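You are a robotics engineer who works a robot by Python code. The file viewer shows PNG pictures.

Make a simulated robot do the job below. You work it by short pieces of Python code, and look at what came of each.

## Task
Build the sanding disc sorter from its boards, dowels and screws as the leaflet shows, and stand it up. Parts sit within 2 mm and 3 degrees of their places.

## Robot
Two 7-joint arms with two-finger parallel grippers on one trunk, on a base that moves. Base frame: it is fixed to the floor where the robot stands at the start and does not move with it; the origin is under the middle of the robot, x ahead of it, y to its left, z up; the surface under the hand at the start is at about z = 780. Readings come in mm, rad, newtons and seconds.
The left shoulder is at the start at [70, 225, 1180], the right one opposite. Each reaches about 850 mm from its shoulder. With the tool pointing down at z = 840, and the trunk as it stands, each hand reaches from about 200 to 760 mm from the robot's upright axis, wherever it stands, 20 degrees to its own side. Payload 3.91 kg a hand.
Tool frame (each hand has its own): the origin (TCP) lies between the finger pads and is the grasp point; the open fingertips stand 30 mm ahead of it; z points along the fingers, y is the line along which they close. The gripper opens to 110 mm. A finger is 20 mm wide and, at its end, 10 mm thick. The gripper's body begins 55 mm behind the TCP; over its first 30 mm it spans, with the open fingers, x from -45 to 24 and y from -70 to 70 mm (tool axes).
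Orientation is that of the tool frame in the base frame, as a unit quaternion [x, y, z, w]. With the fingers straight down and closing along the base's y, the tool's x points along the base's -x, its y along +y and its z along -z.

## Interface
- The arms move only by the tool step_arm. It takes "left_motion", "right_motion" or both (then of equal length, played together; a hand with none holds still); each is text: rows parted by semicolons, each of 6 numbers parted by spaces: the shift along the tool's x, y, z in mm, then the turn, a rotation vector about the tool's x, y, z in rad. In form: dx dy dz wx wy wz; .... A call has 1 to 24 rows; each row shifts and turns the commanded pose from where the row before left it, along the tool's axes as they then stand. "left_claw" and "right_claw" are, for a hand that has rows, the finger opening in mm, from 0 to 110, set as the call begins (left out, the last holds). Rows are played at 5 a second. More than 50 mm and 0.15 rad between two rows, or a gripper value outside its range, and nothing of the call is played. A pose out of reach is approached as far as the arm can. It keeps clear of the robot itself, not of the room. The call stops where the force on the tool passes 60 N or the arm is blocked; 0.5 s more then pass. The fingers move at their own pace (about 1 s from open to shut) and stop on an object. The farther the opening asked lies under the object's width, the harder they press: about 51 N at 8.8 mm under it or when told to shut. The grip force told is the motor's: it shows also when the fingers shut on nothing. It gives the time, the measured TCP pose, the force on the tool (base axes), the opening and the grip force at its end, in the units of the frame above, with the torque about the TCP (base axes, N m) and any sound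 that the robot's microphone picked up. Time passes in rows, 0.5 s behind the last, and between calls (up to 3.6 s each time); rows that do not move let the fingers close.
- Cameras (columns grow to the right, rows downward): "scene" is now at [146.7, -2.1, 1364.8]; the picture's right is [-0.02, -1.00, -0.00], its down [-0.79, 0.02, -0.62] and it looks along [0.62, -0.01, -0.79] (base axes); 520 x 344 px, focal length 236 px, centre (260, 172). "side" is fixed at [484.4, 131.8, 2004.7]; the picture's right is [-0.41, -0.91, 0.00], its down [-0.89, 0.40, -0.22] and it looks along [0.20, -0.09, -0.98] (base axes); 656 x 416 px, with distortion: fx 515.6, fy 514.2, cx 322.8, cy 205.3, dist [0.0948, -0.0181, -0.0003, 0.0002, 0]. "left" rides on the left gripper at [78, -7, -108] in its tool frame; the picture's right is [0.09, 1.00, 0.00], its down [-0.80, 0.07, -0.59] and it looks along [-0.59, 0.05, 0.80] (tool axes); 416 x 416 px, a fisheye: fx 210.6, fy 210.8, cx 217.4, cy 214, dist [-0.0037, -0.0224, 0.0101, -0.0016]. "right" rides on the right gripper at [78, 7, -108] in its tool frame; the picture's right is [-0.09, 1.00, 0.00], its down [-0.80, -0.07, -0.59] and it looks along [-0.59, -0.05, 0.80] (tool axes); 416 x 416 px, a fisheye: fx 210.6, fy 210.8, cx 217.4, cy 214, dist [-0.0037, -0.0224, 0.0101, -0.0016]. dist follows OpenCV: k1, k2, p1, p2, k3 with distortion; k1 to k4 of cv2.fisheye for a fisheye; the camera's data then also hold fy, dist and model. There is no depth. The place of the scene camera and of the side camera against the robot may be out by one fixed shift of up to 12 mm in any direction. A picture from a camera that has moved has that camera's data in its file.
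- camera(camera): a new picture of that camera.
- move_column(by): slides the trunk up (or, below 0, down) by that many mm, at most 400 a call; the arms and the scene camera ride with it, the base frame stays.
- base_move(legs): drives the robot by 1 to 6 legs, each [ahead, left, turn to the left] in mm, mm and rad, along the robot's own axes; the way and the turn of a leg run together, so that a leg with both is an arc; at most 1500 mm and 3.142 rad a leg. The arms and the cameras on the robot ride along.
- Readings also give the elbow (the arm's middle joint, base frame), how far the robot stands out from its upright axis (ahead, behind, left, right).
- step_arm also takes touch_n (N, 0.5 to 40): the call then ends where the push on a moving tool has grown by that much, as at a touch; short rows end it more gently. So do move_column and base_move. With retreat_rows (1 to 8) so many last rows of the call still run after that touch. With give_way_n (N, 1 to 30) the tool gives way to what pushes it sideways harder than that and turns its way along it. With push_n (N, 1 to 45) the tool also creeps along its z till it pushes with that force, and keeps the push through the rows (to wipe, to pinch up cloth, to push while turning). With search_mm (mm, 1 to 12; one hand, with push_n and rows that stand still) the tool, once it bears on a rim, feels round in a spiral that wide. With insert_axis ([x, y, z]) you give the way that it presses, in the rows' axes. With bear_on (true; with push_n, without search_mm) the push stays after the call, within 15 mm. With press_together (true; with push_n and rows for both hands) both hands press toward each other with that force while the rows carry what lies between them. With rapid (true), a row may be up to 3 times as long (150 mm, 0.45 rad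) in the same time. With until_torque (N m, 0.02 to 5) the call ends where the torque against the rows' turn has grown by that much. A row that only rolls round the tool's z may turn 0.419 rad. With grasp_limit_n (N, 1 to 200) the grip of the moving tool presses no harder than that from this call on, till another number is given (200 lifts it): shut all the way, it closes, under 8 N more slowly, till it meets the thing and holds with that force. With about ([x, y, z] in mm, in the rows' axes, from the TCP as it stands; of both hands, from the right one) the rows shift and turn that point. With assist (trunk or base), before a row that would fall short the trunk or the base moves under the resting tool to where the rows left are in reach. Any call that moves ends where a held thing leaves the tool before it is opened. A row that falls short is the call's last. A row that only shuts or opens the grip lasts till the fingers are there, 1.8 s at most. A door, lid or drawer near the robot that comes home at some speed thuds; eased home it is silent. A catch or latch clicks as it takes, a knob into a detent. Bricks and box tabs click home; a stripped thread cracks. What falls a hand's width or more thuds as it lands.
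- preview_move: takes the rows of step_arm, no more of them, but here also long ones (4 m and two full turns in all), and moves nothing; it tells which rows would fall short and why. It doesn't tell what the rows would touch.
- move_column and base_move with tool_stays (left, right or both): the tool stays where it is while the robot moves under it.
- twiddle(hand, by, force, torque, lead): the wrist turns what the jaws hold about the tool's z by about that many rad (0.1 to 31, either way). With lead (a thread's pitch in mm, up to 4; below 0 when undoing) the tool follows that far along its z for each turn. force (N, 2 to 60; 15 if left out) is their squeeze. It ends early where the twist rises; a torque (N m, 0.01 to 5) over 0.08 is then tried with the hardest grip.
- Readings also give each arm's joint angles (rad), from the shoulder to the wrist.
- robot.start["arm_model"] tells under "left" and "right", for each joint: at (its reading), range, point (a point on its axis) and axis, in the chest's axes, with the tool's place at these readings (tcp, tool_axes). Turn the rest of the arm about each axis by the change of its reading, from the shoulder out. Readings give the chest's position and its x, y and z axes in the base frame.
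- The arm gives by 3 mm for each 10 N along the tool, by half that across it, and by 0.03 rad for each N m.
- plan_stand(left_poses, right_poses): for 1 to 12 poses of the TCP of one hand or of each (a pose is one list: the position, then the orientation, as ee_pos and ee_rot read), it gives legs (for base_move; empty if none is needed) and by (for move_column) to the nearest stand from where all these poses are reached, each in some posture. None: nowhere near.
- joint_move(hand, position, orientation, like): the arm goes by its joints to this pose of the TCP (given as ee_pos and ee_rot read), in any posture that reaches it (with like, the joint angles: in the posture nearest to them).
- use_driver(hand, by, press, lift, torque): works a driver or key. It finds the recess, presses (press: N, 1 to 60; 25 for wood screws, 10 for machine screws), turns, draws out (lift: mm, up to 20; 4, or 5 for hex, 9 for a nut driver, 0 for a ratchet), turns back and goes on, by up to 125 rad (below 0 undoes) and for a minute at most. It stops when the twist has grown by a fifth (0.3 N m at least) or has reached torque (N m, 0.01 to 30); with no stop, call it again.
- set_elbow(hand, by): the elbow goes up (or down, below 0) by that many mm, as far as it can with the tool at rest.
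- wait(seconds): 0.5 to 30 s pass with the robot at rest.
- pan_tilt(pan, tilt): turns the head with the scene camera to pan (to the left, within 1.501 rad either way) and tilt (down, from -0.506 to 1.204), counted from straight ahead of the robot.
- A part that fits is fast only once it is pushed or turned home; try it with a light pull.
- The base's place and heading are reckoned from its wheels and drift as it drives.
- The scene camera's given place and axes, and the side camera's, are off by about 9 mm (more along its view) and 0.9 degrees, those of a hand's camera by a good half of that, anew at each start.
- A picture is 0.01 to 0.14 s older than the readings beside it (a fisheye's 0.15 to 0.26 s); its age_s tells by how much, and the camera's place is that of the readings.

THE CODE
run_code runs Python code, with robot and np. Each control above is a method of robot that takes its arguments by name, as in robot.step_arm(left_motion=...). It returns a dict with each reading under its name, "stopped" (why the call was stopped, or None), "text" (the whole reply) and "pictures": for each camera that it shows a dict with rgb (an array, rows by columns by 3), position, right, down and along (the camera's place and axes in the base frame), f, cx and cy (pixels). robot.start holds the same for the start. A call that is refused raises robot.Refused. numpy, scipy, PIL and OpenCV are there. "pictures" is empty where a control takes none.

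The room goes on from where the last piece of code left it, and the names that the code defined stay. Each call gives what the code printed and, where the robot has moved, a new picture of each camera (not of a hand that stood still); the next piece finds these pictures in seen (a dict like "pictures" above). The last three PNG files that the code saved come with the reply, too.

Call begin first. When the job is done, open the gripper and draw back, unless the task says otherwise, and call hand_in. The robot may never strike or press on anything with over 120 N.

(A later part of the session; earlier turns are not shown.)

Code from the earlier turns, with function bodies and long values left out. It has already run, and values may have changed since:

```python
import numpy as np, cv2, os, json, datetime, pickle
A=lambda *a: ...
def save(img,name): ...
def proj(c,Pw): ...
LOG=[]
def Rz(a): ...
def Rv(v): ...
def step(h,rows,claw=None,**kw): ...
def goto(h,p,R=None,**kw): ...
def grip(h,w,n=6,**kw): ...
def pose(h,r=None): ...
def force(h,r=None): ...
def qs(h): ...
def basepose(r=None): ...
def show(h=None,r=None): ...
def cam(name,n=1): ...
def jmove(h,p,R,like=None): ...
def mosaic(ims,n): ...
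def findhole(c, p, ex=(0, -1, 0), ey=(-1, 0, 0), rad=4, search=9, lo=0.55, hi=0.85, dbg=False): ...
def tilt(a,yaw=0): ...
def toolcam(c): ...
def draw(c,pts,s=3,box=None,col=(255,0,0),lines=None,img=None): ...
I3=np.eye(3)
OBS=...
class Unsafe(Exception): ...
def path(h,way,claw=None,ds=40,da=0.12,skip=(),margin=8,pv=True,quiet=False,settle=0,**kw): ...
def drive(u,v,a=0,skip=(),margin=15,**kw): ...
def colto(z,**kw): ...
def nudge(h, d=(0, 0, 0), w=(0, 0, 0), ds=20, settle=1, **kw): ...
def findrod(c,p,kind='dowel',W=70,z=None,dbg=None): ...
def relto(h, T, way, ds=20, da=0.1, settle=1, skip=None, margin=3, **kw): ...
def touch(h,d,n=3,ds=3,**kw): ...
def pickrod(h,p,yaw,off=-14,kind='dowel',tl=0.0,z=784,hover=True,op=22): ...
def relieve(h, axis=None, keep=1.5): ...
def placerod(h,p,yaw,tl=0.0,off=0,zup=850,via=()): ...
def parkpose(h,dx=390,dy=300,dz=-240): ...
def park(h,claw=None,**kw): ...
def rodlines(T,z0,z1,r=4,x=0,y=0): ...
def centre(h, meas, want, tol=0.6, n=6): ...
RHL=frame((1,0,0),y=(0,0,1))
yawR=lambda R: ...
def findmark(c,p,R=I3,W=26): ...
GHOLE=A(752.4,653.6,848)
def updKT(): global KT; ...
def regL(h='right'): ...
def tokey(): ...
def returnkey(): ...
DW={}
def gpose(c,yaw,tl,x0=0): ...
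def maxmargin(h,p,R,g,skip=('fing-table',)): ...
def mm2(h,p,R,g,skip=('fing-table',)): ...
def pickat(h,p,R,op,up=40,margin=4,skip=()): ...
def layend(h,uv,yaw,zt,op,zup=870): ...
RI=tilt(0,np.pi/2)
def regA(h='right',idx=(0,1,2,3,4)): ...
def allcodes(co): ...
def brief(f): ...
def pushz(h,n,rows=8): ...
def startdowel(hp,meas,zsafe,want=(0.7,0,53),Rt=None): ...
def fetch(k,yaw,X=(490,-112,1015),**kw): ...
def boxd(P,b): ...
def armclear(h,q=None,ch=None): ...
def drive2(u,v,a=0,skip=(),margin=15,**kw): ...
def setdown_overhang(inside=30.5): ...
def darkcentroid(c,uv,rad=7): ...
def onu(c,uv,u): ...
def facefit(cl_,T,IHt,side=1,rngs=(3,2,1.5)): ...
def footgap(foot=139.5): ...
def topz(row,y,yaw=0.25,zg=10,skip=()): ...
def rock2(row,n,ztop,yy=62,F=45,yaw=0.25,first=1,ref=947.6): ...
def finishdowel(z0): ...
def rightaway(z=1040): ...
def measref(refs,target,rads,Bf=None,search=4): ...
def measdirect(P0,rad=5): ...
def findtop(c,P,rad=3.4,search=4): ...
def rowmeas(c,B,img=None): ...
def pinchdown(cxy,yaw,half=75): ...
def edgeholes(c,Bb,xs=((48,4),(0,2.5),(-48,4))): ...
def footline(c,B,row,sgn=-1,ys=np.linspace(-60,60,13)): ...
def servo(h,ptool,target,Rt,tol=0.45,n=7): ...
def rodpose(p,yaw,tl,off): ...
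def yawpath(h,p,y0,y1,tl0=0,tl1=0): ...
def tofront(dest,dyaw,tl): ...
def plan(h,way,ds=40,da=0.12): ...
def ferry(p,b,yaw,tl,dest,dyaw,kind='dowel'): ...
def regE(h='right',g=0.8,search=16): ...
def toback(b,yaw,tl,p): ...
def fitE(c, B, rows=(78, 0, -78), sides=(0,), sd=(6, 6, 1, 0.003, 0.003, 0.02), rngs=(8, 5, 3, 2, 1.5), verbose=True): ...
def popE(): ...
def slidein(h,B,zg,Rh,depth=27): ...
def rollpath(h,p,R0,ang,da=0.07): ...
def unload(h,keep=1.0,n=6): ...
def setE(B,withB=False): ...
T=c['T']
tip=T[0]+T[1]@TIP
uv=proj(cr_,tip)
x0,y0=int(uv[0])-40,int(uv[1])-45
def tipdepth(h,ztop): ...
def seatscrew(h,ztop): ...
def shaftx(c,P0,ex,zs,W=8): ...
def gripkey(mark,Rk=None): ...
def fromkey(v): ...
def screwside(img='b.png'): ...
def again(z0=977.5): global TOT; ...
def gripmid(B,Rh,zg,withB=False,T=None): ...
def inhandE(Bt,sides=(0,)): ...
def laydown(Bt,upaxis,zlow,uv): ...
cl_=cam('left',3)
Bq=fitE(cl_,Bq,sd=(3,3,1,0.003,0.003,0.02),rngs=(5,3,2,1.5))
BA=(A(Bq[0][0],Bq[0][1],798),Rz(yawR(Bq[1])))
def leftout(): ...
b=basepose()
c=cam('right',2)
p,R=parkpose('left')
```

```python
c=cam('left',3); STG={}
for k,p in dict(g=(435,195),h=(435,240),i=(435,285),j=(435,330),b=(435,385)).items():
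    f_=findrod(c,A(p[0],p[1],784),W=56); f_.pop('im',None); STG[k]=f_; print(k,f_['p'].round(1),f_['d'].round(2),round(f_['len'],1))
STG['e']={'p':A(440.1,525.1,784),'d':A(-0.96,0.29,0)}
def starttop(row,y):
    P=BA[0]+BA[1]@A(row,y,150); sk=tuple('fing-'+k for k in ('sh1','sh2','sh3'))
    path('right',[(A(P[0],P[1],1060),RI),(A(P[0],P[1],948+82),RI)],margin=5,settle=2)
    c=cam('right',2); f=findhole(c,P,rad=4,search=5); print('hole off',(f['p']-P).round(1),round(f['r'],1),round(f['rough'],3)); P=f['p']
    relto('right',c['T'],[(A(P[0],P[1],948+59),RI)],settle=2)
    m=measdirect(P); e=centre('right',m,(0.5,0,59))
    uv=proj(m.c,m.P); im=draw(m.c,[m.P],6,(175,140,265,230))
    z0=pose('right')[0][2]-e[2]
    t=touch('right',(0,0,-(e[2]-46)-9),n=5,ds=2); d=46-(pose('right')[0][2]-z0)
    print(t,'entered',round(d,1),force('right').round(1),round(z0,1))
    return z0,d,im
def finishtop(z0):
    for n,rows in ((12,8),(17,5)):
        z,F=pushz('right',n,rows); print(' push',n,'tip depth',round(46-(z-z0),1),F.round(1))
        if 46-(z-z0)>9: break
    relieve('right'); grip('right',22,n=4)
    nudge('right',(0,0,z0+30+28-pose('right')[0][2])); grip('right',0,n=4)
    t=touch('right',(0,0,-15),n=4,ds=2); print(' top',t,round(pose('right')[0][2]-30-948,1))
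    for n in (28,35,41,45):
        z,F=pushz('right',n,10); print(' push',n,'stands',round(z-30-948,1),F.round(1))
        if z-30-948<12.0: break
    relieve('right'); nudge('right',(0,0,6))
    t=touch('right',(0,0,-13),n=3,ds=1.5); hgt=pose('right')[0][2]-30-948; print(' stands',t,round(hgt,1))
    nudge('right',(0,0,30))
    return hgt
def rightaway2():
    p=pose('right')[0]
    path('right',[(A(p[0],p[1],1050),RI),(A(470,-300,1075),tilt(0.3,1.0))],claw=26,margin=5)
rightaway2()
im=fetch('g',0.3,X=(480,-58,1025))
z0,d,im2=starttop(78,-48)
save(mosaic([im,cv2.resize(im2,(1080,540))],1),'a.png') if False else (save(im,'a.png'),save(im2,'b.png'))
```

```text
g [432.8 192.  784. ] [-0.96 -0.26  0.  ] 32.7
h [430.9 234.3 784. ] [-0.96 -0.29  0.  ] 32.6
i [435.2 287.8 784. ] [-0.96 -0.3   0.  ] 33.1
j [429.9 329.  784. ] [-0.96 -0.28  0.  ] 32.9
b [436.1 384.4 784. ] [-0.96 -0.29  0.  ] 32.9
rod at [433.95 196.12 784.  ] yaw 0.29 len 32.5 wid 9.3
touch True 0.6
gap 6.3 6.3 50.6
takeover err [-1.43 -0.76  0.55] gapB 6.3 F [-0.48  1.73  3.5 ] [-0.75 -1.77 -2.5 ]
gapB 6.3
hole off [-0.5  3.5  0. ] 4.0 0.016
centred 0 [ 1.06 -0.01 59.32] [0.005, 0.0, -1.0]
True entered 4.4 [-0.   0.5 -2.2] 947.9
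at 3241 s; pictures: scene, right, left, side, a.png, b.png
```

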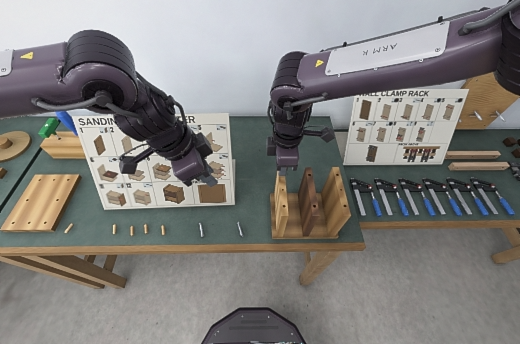

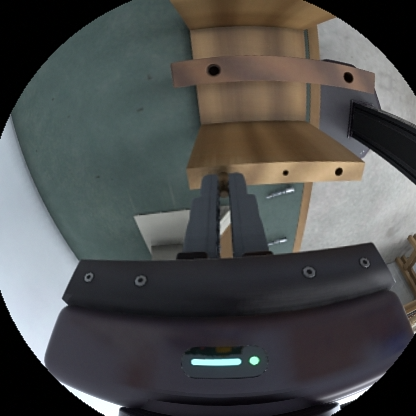

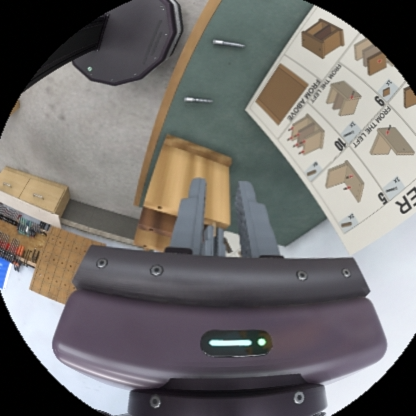

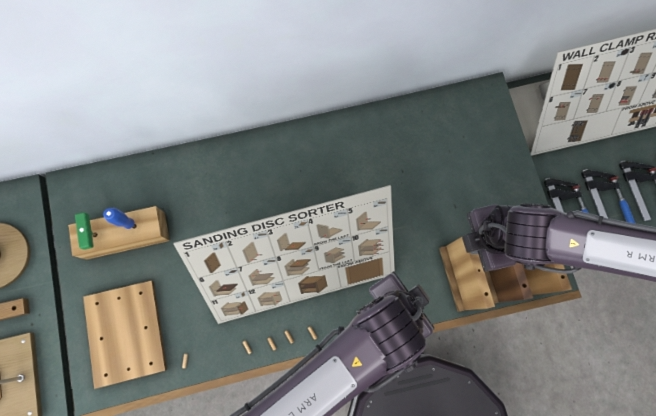

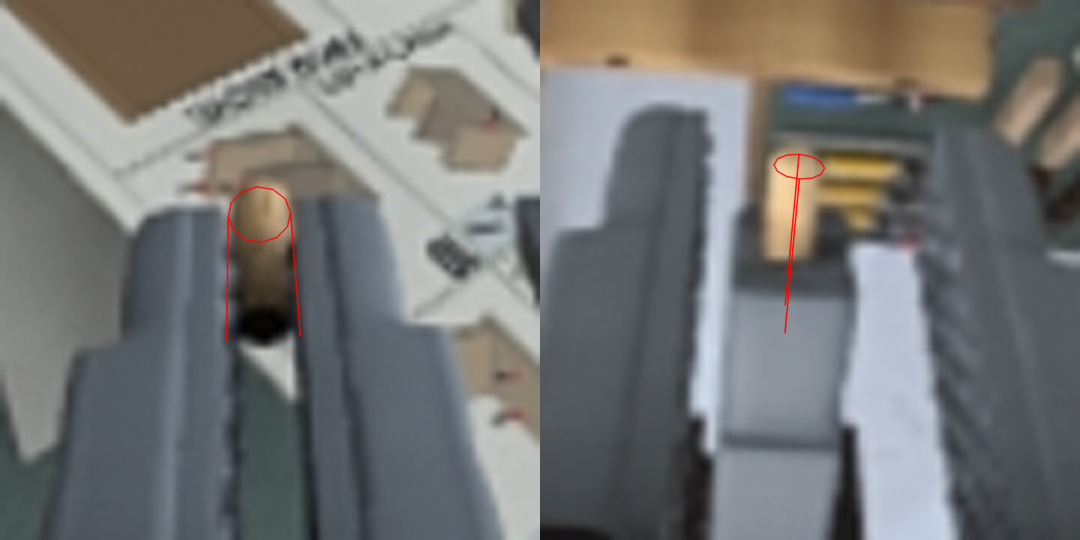

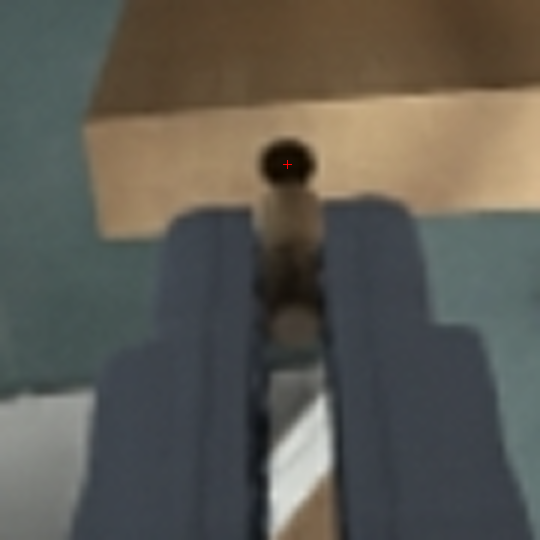

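```python
HS={}
HS[(78,-48)]=finishtop(z0)
```

```text
push 12 tip depth 6.3 [-0.7  0.4 12.3]
 push 17 tip depth 7.5 [-1.8 -1.7 15.3]
 top True 20.6
 push 28 stands 15.8 [-3.4 -2.9 27.7]
 push 35 stands 11.9 [-3.7 -4.6 34. ]
 stands True 12.4
at 3262 s; pictures: scene, right, side
```

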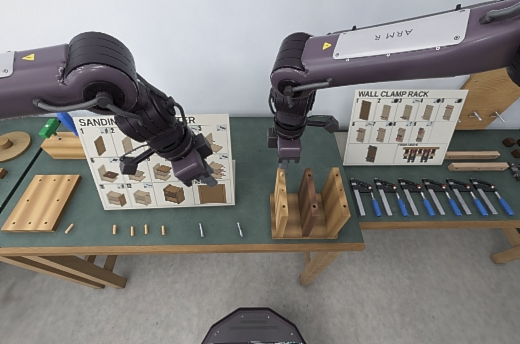

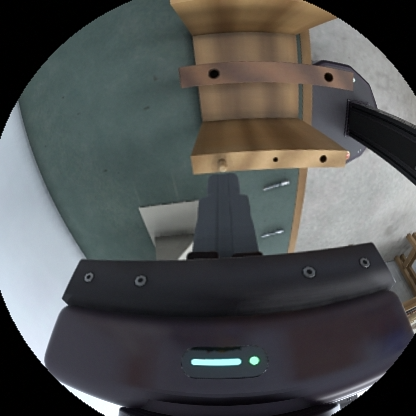

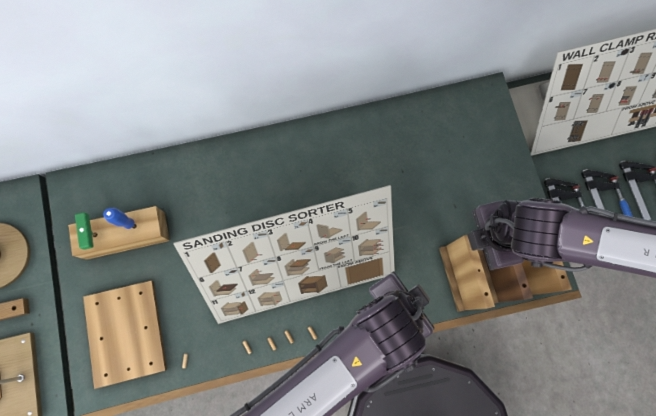

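```python
OBS['dow']=(BA[0]+BA[1]@A(0,0,156),BA[1],A(84,54,6))
def topdowel(k,row,y,yaw=0.3):
    rightaway2()
    im=fetch(k,yaw,X=(480,-58,1030))
    dd=OBS.pop('dow')
    try:
        z0,d,im2=starttop(row,y)
        if d<2.5: raise Unsafe('dowel not entered')
        HS[(row,y)]=finishtop(z0)
    finally: OBS['dow']=dd
    return np.hstack([im,im2])
a1=topdowel('h',78,48); a2=topdowel('i',0,-48)
save(np.vstack([a1,a2]),'a.png')
```

```text
rod at [430.15 237.25 784.  ] yaw 0.31 len 32.5 wid 9.3
touch True 0.9
gap 6.2 6.2 51.0
takeover err [-0.13 -0.61  0.98] gapB 6.4 F [0.51 1.91 2.  ] [-0.3  -2.26 -2.3 ]
gapB 6.4
hole off [0.8 2.6 0. ] 3.9 0.021
centred 1 [ 0.74  0.14 57.92] [0.002, -0.003, -1.0]
True entered 6.3 [ 0.3 -1.3 -1.4] 948.0
 push 12 tip depth 10.9 [-2.8 -0.9 10.3]
 top True 20.8
 push 28 stands 16.4 [-4.9  0.4 27.1]
 push 35 stands 13.1 [-0.3  1.  33.3]
 push 41 stands 9.4 [-1.3  1.1 42.4]
 stands True 9.5
rod at [435.1  292.21 784.  ] yaw 0.31 len 32.7 wid 9.6
touch True 0.3
gap 6.4 6.4 50.9
takeover err [ 0.35  1.16 -0.98] gapB 6.0 F [-0.51 -0.04  0.5 ] [ 0.53 -1.51 -0.9 ]
gapB 6.0
hole off [0.1 3.4 0. ] 4.4 0.027
centred 0 [ 0.22  0.29 58.64] [-0.003, -0.002, -1.0]
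True entered 6.2 [-1.2  1.5  0. ] 948.0
 push 12 tip depth 8.2 [-2.9  2.2 11.9]
 push 17 tip depth 9.8 [-3.9  1.5 16. ]
 top True 19.9
 push 28 stands 15.3 [-2.3 -1.6 26.8]
 push 35 stands 12.1 [ 1.7 -2.8 33.5]
 push 41 stands 10.3 [ 0.7 -3.5 41.9]
 stands True 9.9
at 3375 s; pictures: scene, right, left, side, a.png
```

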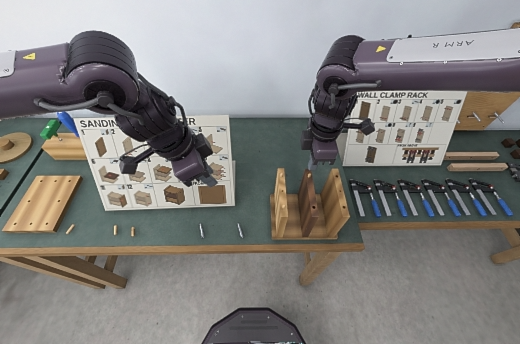

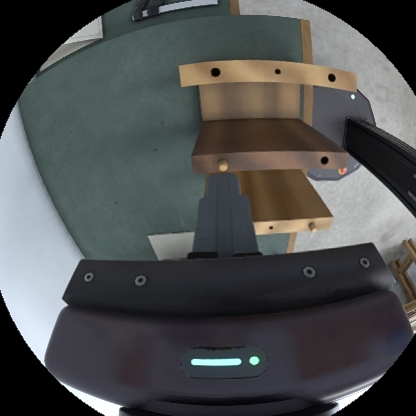

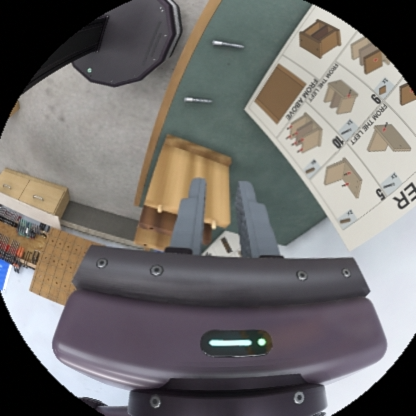

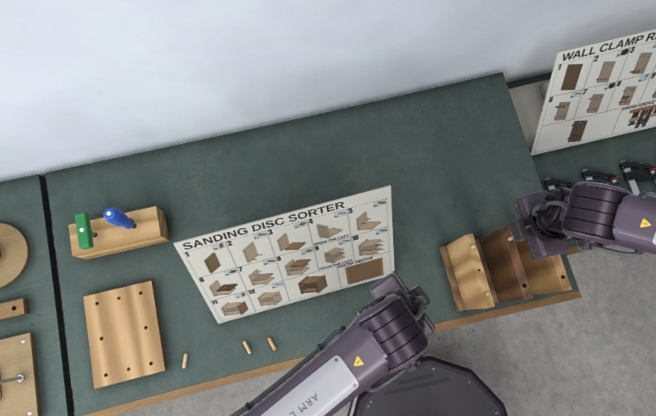

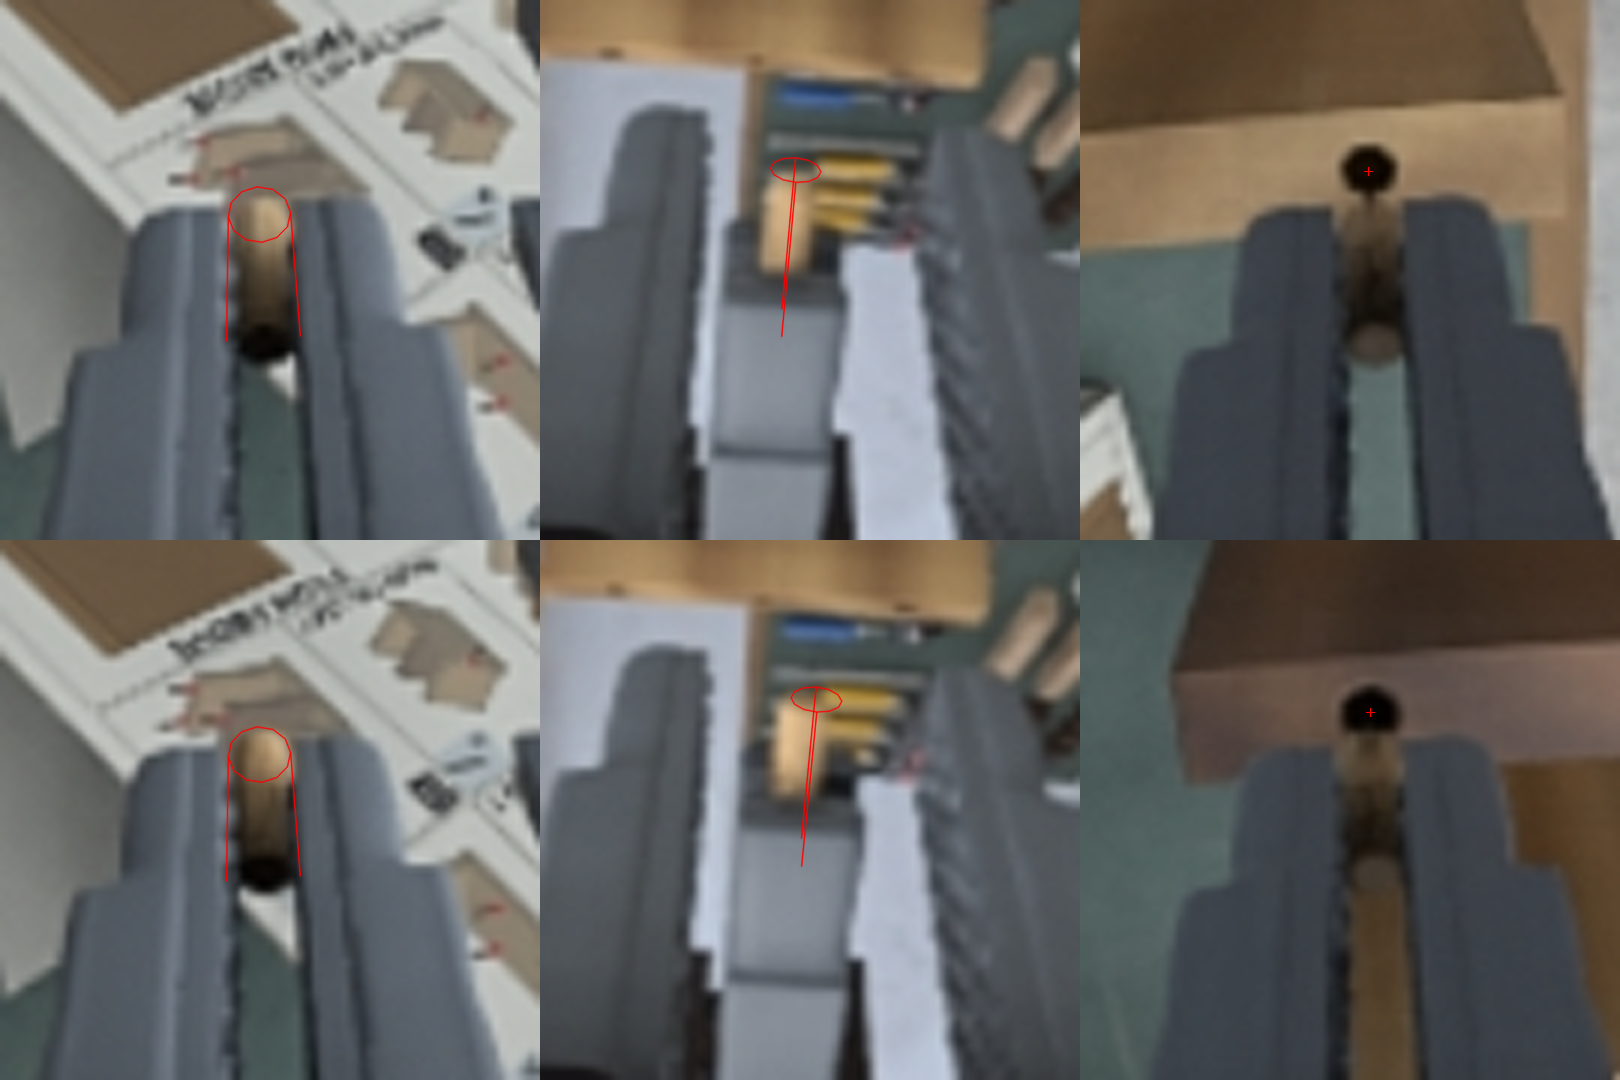

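```python
def presstop(n=42):
    t=touch('right',(0,0,-17),n=4,ds=2); print(' top',t,round(pose('right')[0][2]-30-948,1))
    for k in (35,n):
        z,F=pushz('right',k,10); print(' push',k,'stands',round(z-30-948,1),F.round(1))
    relieve('right'); nudge('right',(0,0,6))
    t=touch('right',(0,0,-13),n=3,ds=1.5); hgt=pose('right')[0][2]-30-948; print(' stands',t,round(hgt,1))
    nudge('right',(0,0,30)); return hgt
def finishtop(z0):
    z,F=pushz('right',12,8); print(' push 12 tip depth',round(46-(z-z0),1),F.round(1))
    if 46-(z-z0)<7.5: z,F=pushz('right',17,5); print(' push 17 tip depth',round(46-(z-z0),1),F.round(1))
    relieve('right'); grip('right',22,n=4)
    nudge('right',(0,0,z0+30+28-pose('right')[0][2])); grip('right',0,n=4)
    return presstop()
P=BA[0]+BA[1]@A(78,-48,150)+A(-0.5,3.5,0)
r=path('right',[(P+A(0,0,30+20),RI)],margin=4,settle=1)
HS[(78,-48)]=presstop()
a1=topdowel('j',0,48); a2=topdowel('b',-78,-48)
save(np.vstack([a1,a2]),'a.png'); print(HS)
```

```text
top True 11.2
 push 35 stands 11.8 [-2.6 -2.4 36.3]
 push 42 stands 8.5 [ 1.7  0.2 26.3]
 stands True 10.0
rod at [428.98 332.06 784.  ] yaw 0.3 len 32.8 wid 9.6
touch True 0.1
gap 6.3 6.3 50.9
takeover err [-0.18 -0.22 -0.15] gapB 6.1 F [-1.24 -0.03 -1.4 ] [0.58 0.89 0.2 ]
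gapB 6.1
hole off [0.6 3.6 0. ] 4.4 0.04
centred 1 [ 0.71  0.26 59.87] [0.001, -0.005, -1.0]
True entered 4.0 [ 0.8 -0.8 -0.7] 947.8
 push 12 tip depth 11.1 [-3.5 -0.9 13.4]
 top True 21.1
 push 35 stands 12.0 [ 2.1 -2.4 32.7]
 push 42 stands 8.5 [ 0.8 -2.8 42.9]
 stands True 9.9
rod at [436.43 387.68 784.  ] yaw 0.3 len 32.2 wid 9.4
touch True 0.2
gap 6.0 6.0 51.5
takeover err [-1.41  0.62  0.68] gapB 6.2 F [ 0.18 -0.26 -0.5 ] [1.31 0.16 0.1 ]
gapB 6.2
hole off [-1.7  2.6  0. ] 4.0 0.041
centred 0 [-0.08 -0.01 59.48] [0.003, -0.002, -1.0]
True entered 5.1 [ 0.4 -0.9 -1. ] 948.3
 push 12 tip depth 12.8 [ 0.  -0.1 -0.1]
 top True 18.6
 push 35 stands 12.2 [-2.2 -7.3 35.4]
 push 42 stands 7.8 [-1.3 -2.3 43.3]
 stands True 9.1
{(78, -48): np.float64(10.0), (78, 48): np.float64(9.5), (0, -48): np.float64(9.899999999999977), (0, 48): np.float64(9.899999999999977), (-78, -48): np.float64(9.100000000000023)}
at 3498 s; hardest force stop 79 N; pictures: scene, right, side, a.png
```

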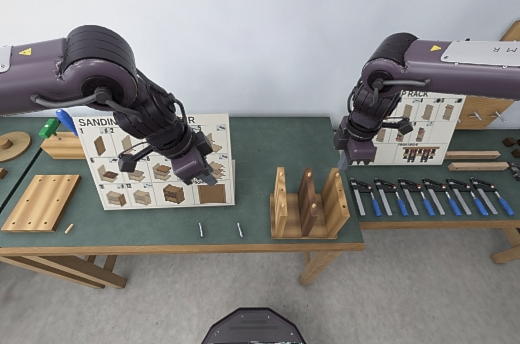

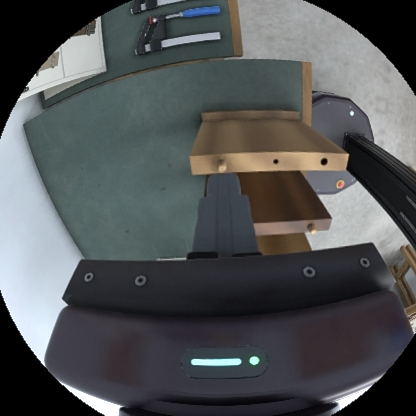

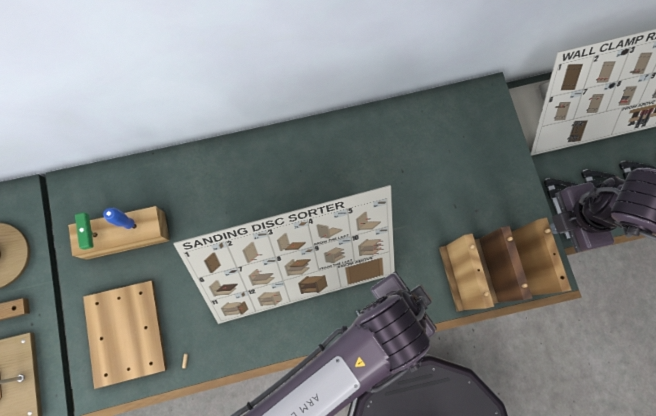

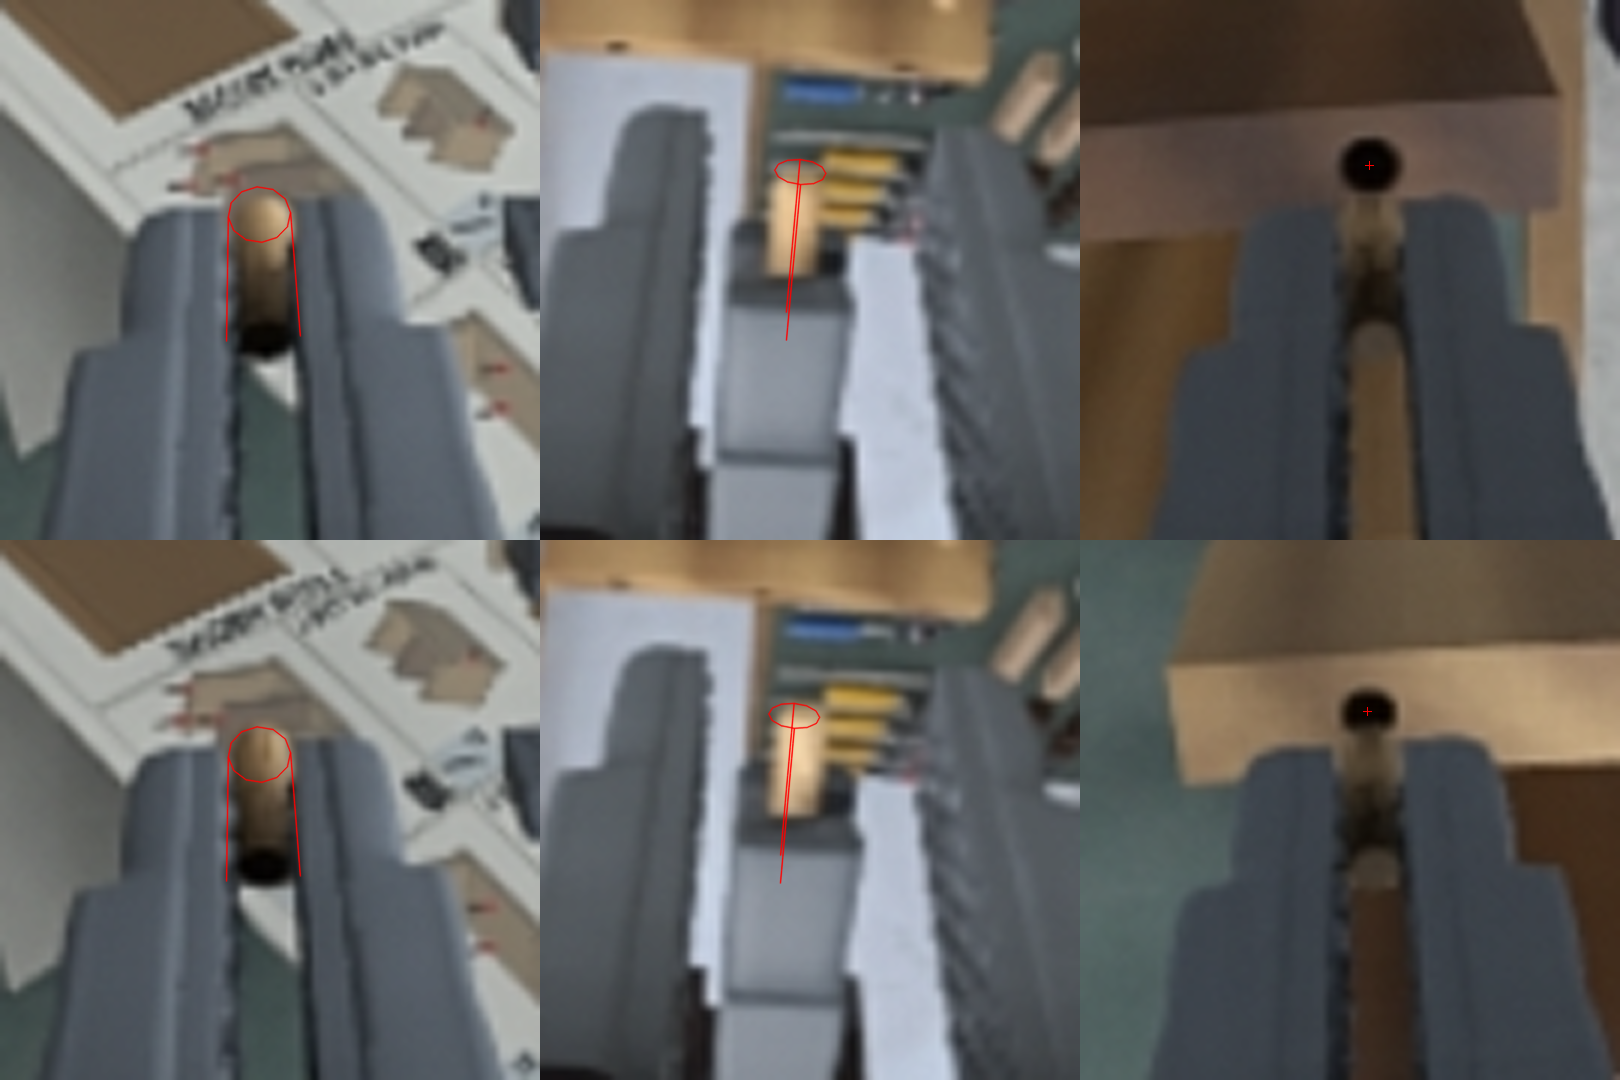

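```python
print(type(LOG[-1]),len(LOG))
n=0
for e in LOG[-260:]:
    s=e if isinstance(e,str) else (e.get('text','') if isinstance(e,dict) else str(e))
    if ('stopp' in s and 'changed by as much' not in s) or 'sound' in s or 'heard' in s:
        print('-----'); print(s if len(s)<400 else '\n'.join(l for l in s.split('\n') if l.startswith(('t:','right_ee_pos','right_contact','stopped','sound')) or 'stop' in l or 'sound' in l))
```

```text
<class 'dict'> 1760
-----
t: 3046.1
right_ee_pos: [370.8, -237.7, 1056.5]
right_contact_force: [-1.7, -0.4, 4.0]
stopped: the twist has grown
-----
t: 3384.8
right_ee_pos: [424.9, -251.1, 988.2]
right_contact_force: [1.6, -1.1, -0.1]
stops so far: 1, the hardest at 79 N
stopped in row 2 (right hand): the force on the tool passed its limit at 79 N (the readings are from after the stop); the commanded pose is now the measured one
at 3498 s; pictures: none, as the robot has not moved
```

```python
for e in LOG:
    if 3376<e['t']<3392:
        print(e['t'],e['right_ee_pos'],e['right_contact_force'],e['chest position'][2],(e['stopped'] or '')[:60],[l for l in e['text'].split('\n')[23:] if l][:3])
brief(relieve); brief(step); brief(touch); brief(nudge)
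```

```text
3376.3 [418.5, -247.8, 996.9] [-0.2, 0.4, 0.1] 1324.6  ['head pan, tilt: [-0.002, 0.949]']
3378.1 [419.0, -250.3, 989.2] [0.3, 0.5, -0.7] 1324.5 stopped in row 7 (right hand): the force on the tool changed ['head pan, tilt: [-0.002, 0.949]', "stopped in row 7 (right hand): the force on the tool changed by as much as was asked; the commanded pose now lies on the row's line, as far along as the tool got"]
3380.5 [418.9, -249.5, 989.8] [-3.1, -1.6, 36.3] 1324.7  ['chest position: [-53.7, -32.5, 1324.7]', 'chest axes: [[0.9613, -0.2754, -0.0003], [0.2754, 0.9613, -0.0006], [0.0004, 0.0004, 1.0]]', 'head pan, tilt: [-0.002, 0.949]']
3382.9 [422.4, -248.7, 986.5] [1.7, -0.3, 26.3] 1325.6  ['chest position: [-53.2, -32.0, 1325.6]', 'chest axes: [[0.9613, -0.2754, -0.0002], [0.2754, 0.9613, -0.0013], [0.0005, 0.0012, 1.0]]', 'head pan, tilt: [-0.002, 0.949]']
3383.9 [422.5, -248.7, 987.8] [6.1, -1.1, 23.0] 1326.0  ['chest position: [-49.7, -32.9, 1326.0]', 'chest axes: [[0.9613, -0.2755, -0.0025], [0.2755, 0.9613, -0.001], [0.0027, 0.0003, 1.0]]', 'head pan, tilt: [-0.002, 0.949]']
3384.8 [424.9, -251.1, 988.2] [1.6, -1.1, -0.1] 1325.4 stopped in row 2 (right hand): the force on the tool passed  ['head pan, tilt: [-0.002, 0.949]', 'stops so far: 1, the hardest at 79 N', 'stopped in row 2 (right hand): the force on the tool passed its limit at 79 N (the readings are from after the stop); the commanded pose is now the measured one']
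3385.5 [424.0, -249.4, 991.7] [0.8, -0.6, 0.3] 1325.7  ['head pan, tilt: [-0.002, 0.949]', 'stops so far: 1, the hardest at 79 N']
3387.3 [424.0, -250.9, 988.0] [0.9, -0.1, -0.7] 1325.6 stopped in row 7 (right hand): the force on the tool changed ['head pan, tilt: [-0.002, 0.949]', 'stops so far: 1, the hardest at 79 N', "stopped in row 7 (right hand): the force on the tool changed by as much as was asked; the commanded pose now lies on the row's line, as far along as the tool got"]
3388.4 [424.4, -251.3, 1017.1] [-0.7, -0.1, -0.4] 1325.7  ['head pan, tilt: [-0.002, 0.949]', 'stops so far: 1, the hardest at 79 N']
3390.8 [315.5, -409.5, 1076.2] [-0.9, 0.4, 0.2] 1325.9  ['head pan, tilt: [-0.002, 0.949]', 'stops so far: 1, the hardest at 79 N']
relieve : range 5 () =>i; axis pose h () 1 None None 2 A axis () =>ax; force h () ax @ =>F; F, keep 1.2 + bool(<) nudge h, ax F, keep - * 0.33 * 2 ('settle',) () force h () None
step : h '_motion' + fmt rows () =>a; claw claw, a h '_claw' + upd robot step_arm () a kw () () None
touch : nudge h, d ds 0 n ('ds', 'settle', 'touch_n') kw () =>r; bool r 'stopped' () None
nudge : pose h () =>p, R; interp p, R p A d () + Rv w () R @ ds 0.1 () =>ps; step h torows p, R ps () np zeros 6 () settle * + kw () None
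at 3498 s; pictures: none, as the robot has not moved
```

```python
def liftoff(h,d=26): nudge(h,(0,0,d),ds=13,settle=1)
def presstop(n=42):
    t=touch('right',(0,0,-17),n=4,ds=2); print(' top',t,round(pose('right')[0][2]-30-948,1))
    for k in (33,n):
        z,F=pushz('right',k,10); print(' push',k,'stands',round(z-30-948,1),F.round(1))
    liftoff('right',22); nudge('right',(0,0,948+30+17-pose('right')[0][2]))
    t=touch('right',(0,0,-14),n=3,ds=1.5); hgt=pose('right')[0][2]-30-948; print(' stands',t,round(hgt,1))
    nudge('right',(0,0,30)); return hgt
a1=topdowel('e',-78,48,yaw=-0.29)
save(a1,'a.png'); print(HS)
```

```text
rod at [438.68 526.78 784.  ] yaw -0.3 len 32.2 wid 9.2
touch True 0.4
gap 5.9 5.9 50.6
takeover err [1.01 0.91 0.04] gapB 6.0 F [ 1.42 -1.37  0.7 ] [-0.34  0.84  1.5 ]
gapB 6.0
hole off [-1.2  4.6  0. ] 4.0 0.015
centred 0 [ 0.75  0.31 58.57] [-0.003, 0.002, -1.0]
True entered -1.3 [ 0.5  0.  -0.1] 947.8
Traceback (most recent call last):
  File "code222", line 9, in <module>
    a1=topdowel('e',-78,48,yaw=-0.29)
  File "code218", line 8, in topdowel
    if d<2.5: raise Unsafe('dowel not entered')
              ^^^^^^^^^^^^^^^^^^^^^^^^^^^^^^^^^
Unsafe: dowel not entered
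at 3533 s; pictures: scene, right, side
```

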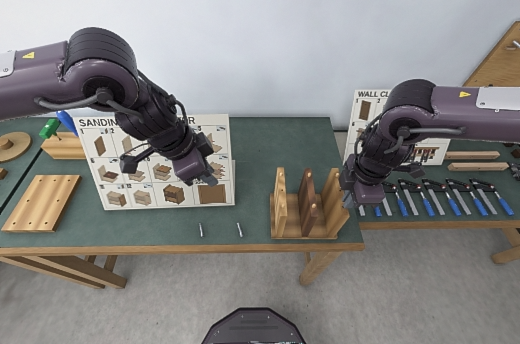

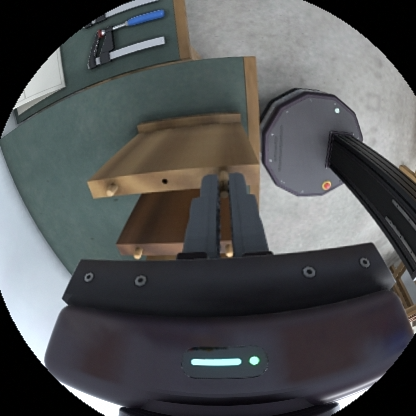

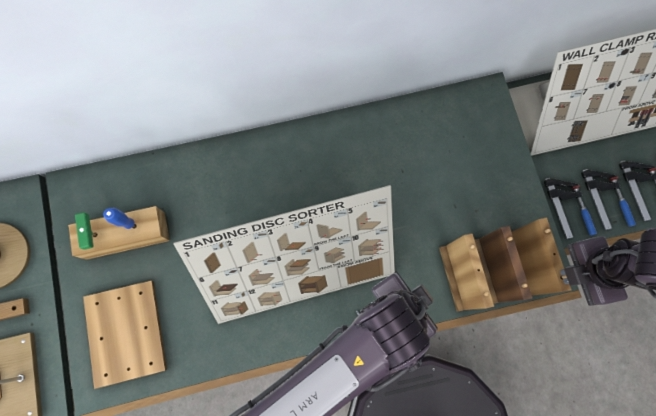

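```python
pt=pose('right')[0]
nudge('right',(0,0,12),settle=2)
P=BA[0]+BA[1]@A(-78,48,150)+A(-1.2,4.6,0)
m=measdirect(P); e,_=m(); print(e,m.P,pt)
tc=toolcam(m.c)
a1=draw(tc,None,8,(190,150,255,225),lines=rodlines(np.zeros(3),I3,16,46)) if False else draw(m.c,[m.P],8,(190,150,255,225))
r=path('left',[(A(330,-190,1030),tilt(0.75,-0.55))],claw=100,settle=2)
cl_=cam('left',3); T=pose('right'); tip=T[0]+T[1]@A(0,0,46); uv=proj(cl_,tip); print(uv)
x0,y0=int(uv[0])-32,int(uv[1])-37
a2=draw(cl_,[tip,T[0]+T[1]@A(0,0,30),m.P],8,(x0,y0,x0+65,y0+75))
save(mosaic([a1,a2],2),'a.png')
```

```text
[ 0.2   0.74 58.79] [ 426.49 -275.46  948.  ] [ 428.53 -275.78  995.1 ]
Traceback (most recent call last):
  File "code223", line 7, in <module>
    r=path('left',[(A(330,-190,1030),tilt(0.75,-0.55))],claw=100,settle=2)
Unsafe: left hand would fall short: row 7 (row 7: joint 5, 7 at its end (1 is at the shoulder); short by 14.0 mm and 0.035 rad; another posture of the arm reaches the last pose; with assist the robot looks for a place from which the rows are in reach)
at 3534 s; pictures: scene, right, side
```

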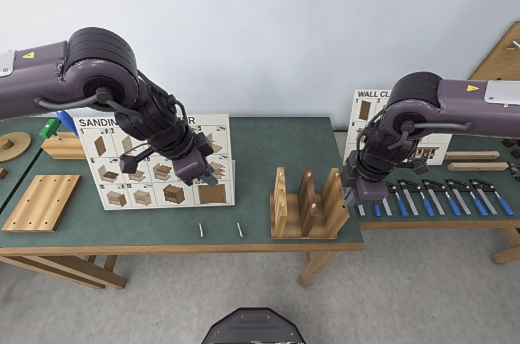

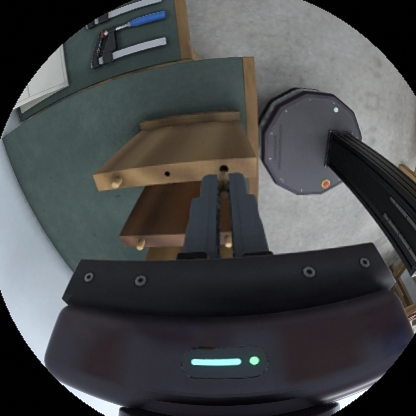

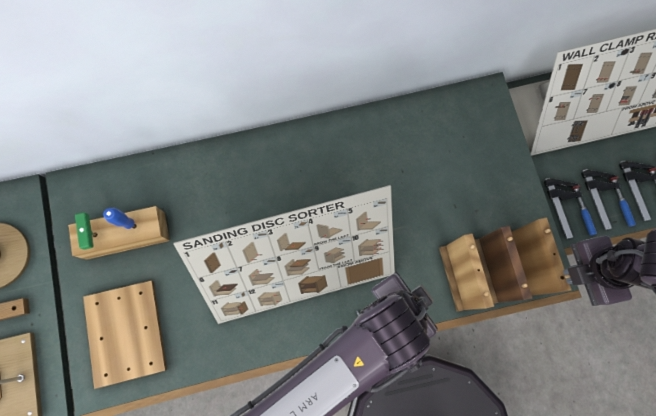

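```python
dd=OBS.pop('dow')
e=centre('right',m,(0.5,0,59)); Ph=m.P.copy()
servo('right',(0.5,0,46),Ph+A(0,0,3.5),RI,tol=0.5)
z0=948.0
t=touch('right',(0,0,-12),n=5,ds=1.5); d=46-(pose('right')[0][2]-z0); print(t,'entered',round(d,1),force('right').round(1),pose('right')[0]-Ph)
if d>2.5: HS[(-78,48)]=finishtop(z0)
OBS['dow']=dd; print(HS)
```

```text
centred 1 [ 0.45 -0.23 59.1 ] [-0.003, 0.001, -1.0]
   [ 0.2   0.16 -9.7 ] [-0.004, -0.002, 0.0027]
   [1.31 1.17 0.7 ] [-0.0028, -0.0004, 0.0027]
   [ 0.02 -0.99 -0.7 ] [0.006, -0.002, -0.0061]
   [-0.62 -0.1   1.1 ] [-0.0028, -0.0004, 0.0039]
   [-0.03 -0.35 -0.5 ] [-0.0028, -0.0004, 0.0039]
True entered 3.9 [-0.1 -1.4  1.3] [ 0.28  0.26 42.1 ]
 push 12 tip depth 11.4 [-3.1 -4.   7.7]
 top True 21.7
 push 33 stands 11.8 [-0.8 -1.8 28.9]
 push 42 stands 9.2 [ 3.2 -0.3  3.7]
 stands True 10.2
{(78, -48): np.float64(10.0), (78, 48): np.float64(9.5), (0, -48): np.float64(9.899999999999977), (0, 48): np.float64(9.899999999999977), (-78, -48): np.float64(9.100000000000023), (-78, 48): np.float64(10.200000000000045)}
at 3559 s; hardest force stop 77 N; pictures: scene, right, side
```

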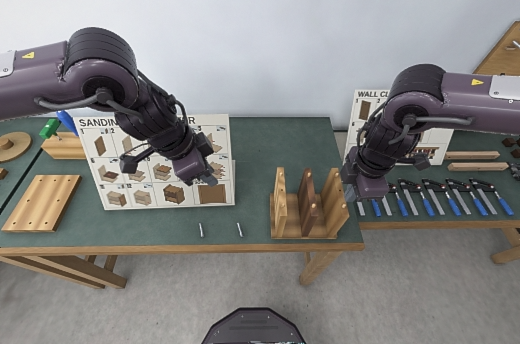

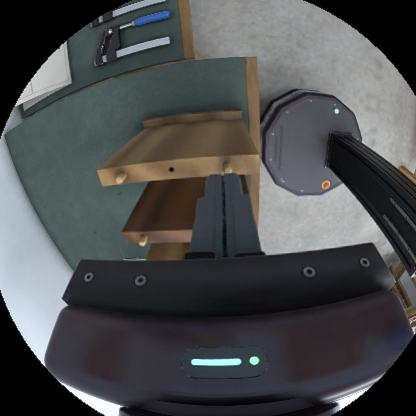

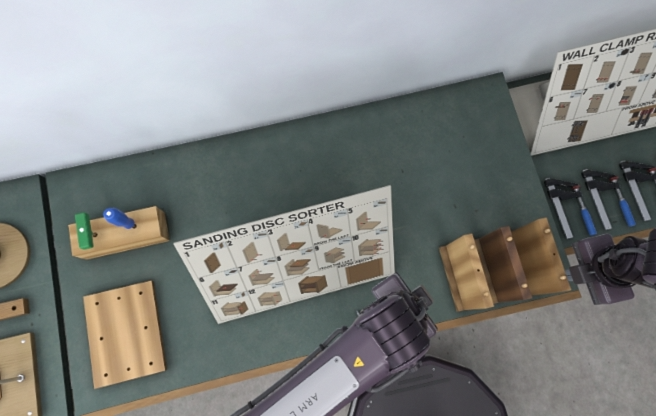

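```python
for e in LOG:
    if e['t']>3546:
        print(e['t'],e['right_ee_pos'],e['right_contact_force'],e['right_finger_gap'],(e['stopped'] or '')[:70])
r=path('right',[(A(440,-275,1040),RI),(A(476,-170,1075),RI)],claw=100,settle=2)
c=cam('right',4)
tops=[]
for row in (78,0,-78):
    for y in (48,-48):
        P=BA[0]+BA[1]@A(row,y,160)+A(0,3,0); q,s=findtop(c,P,search=5); tops.append(q); print(row,y,(q-P).round(1),round(s))
save(draw(c,tops,4,(100,20,350,230)),'a.png')
```

```text
3547.1 [282.8, -372.6, 1007.1] [0.6, 0.1, -0.1] 0.1 
3549.0 [283.6, -373.0, 999.7] [-1.0, 0.1, -0.4] 0.1 stopped in row 7 (right hand): the force on the tool changed by as muc
3551.4 [287.5, -370.5, 989.8] [-1.3, -1.5, 28.9] 0.1 
3553.9 [292.7, -372.3, 987.2] [3.0, -1.1, 3.7] 8.2 stopped in row 10 (right hand): the force on the tool passed its limit
3555.1 [288.8, -373.8, 1007.2] [-0.8, -0.2, 1.0] 0.0 
3555.8 [287.7, -371.6, 995.9] [0.1, 0.0, 0.7] 0.0 
3557.8 [288.4, -372.9, 988.2] [-0.6, 0.0, -0.1] 0.0 stopped in row 8 (right hand): the force on the tool changed by as muc
3558.6 [287.6, -372.5, 1017.0] [-1.0, 0.1, 0.8] 0.0 
78 48 [1.1 1.4 0. ] 65
78 -48 [0.6 0.6 0. ] 68
0 48 [0.6 1.7 0. ] 89
0 -48 [-0.8  0.9  0. ] 83
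-78 48 [-0.4  2.4  0. ] 84
-78 -48 [-1.6  1.7  0. ] 85
at 3560 s; pictures: scene, right, side, a.png
```

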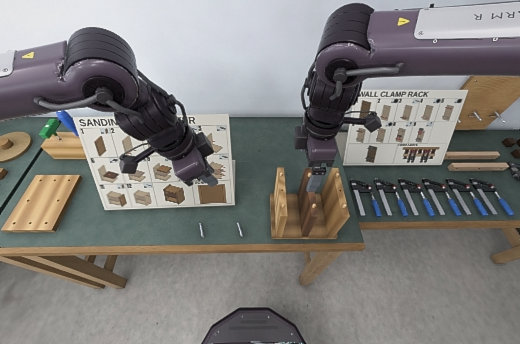

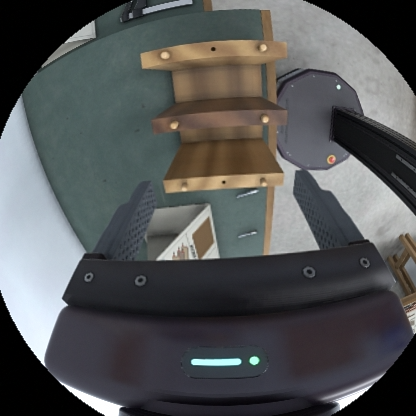

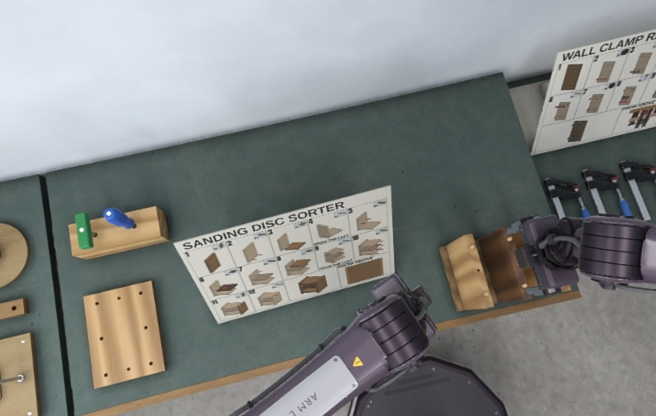

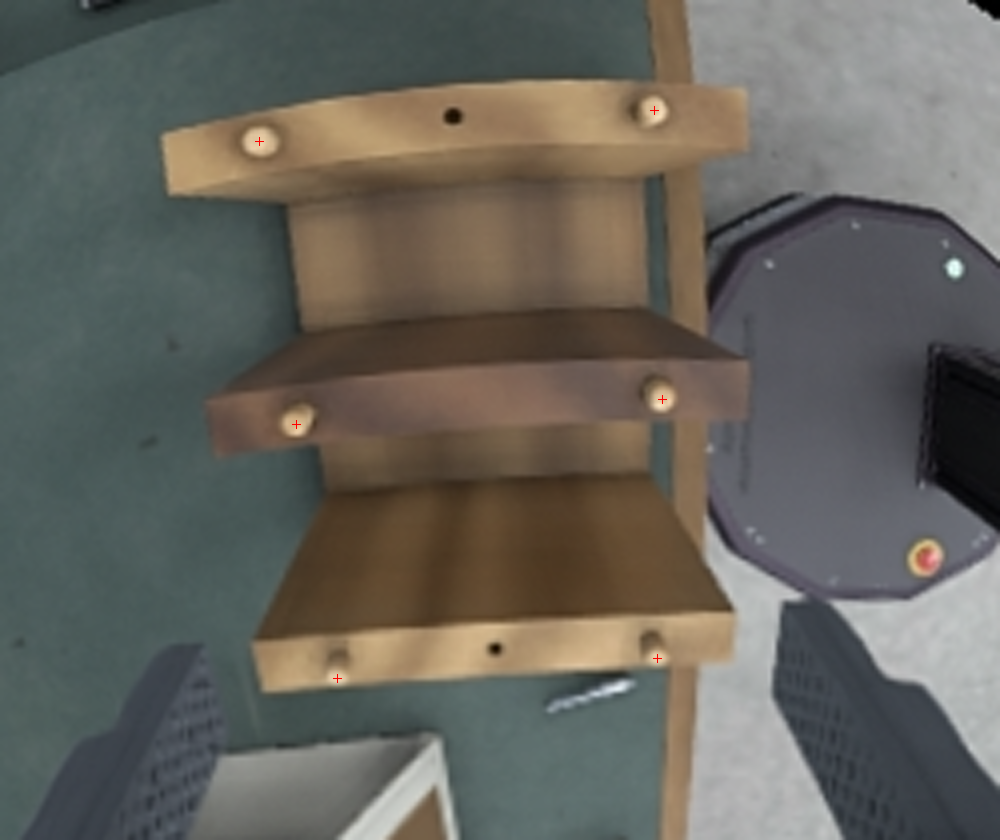

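```python
BA=(A(475.9,-196.2,798),Rz(1.557)); setE(BA); OBS['dow']=(BA[0]+BA[1]@A(0,0,156),BA[1],A(84,54,6))
r=path('right',[(A(420,-300,1085),tilt(0.3,1.0))],claw=22)
park('right',22)
r=path('left',[(A(400,150,1060),tilt(0.2,-0.8))],claw=66)
r=drive(-30,470,0); r=drive(60,470,0)
r=colto(1270)
r=goto('left',A(580,642,960),tilt(0,-0.3),settle=1)
regL('left'); regL('left')
P=A(631.2+10+6,641.8,812.5); print(mm2('left',P,tilt(0,0),66,skip=('fing-table','sideL')))
r=path('left',[(A(647,641.8,880),tilt(0,0))],settle=1)
show()
```

```text
board [528.65 644.89 797.5 ] yaw -0.0057 normal [-0.0016, 0.0006, 1.0] holes [0, 1, 2, 3, 4, 5, 6, 7] px 0.05
frame shift [ 2.55 -3.09  0.  ] 0.0018
board [531.2 641.8 797.5] yaw -0.004 normal [-0.0016, 0.0006, 1.0] holes [0, 1, 2, 3, 4, 5, 6, 7] px 0.05
frame shift [-0. -0.  0.] 0.0004
(19.8, 'body-green')
left p [648.19 643.   878.7 ] z [-0.006, 0.001, -1.0] y [0.002, 1.0, 0.001] F [-0.6  0.2 -0.2] M [ 0.02 -0.03  0.  ] gap 65.6 0.1 q [ 1.56  0.38 -2.05  1.11 -1.13  0.2   2.36]
right p [ 453.46  162.94 1030.3 ] z [0.2, 0.459, -0.866] y [-0.554, 0.782, 0.286] F [-0.1 -0.2 -0.1] M [-0.02  0.03 -0.02] gap 22.0 0.0 q [ 1.98  1.66 -1.99  2.15 -1.16  0.29  1.56]
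base [63.552, 469.423, -0.012] chest z 1272.8 t 3575.8
at 3576 s; pictures: scene, right, left, side
```

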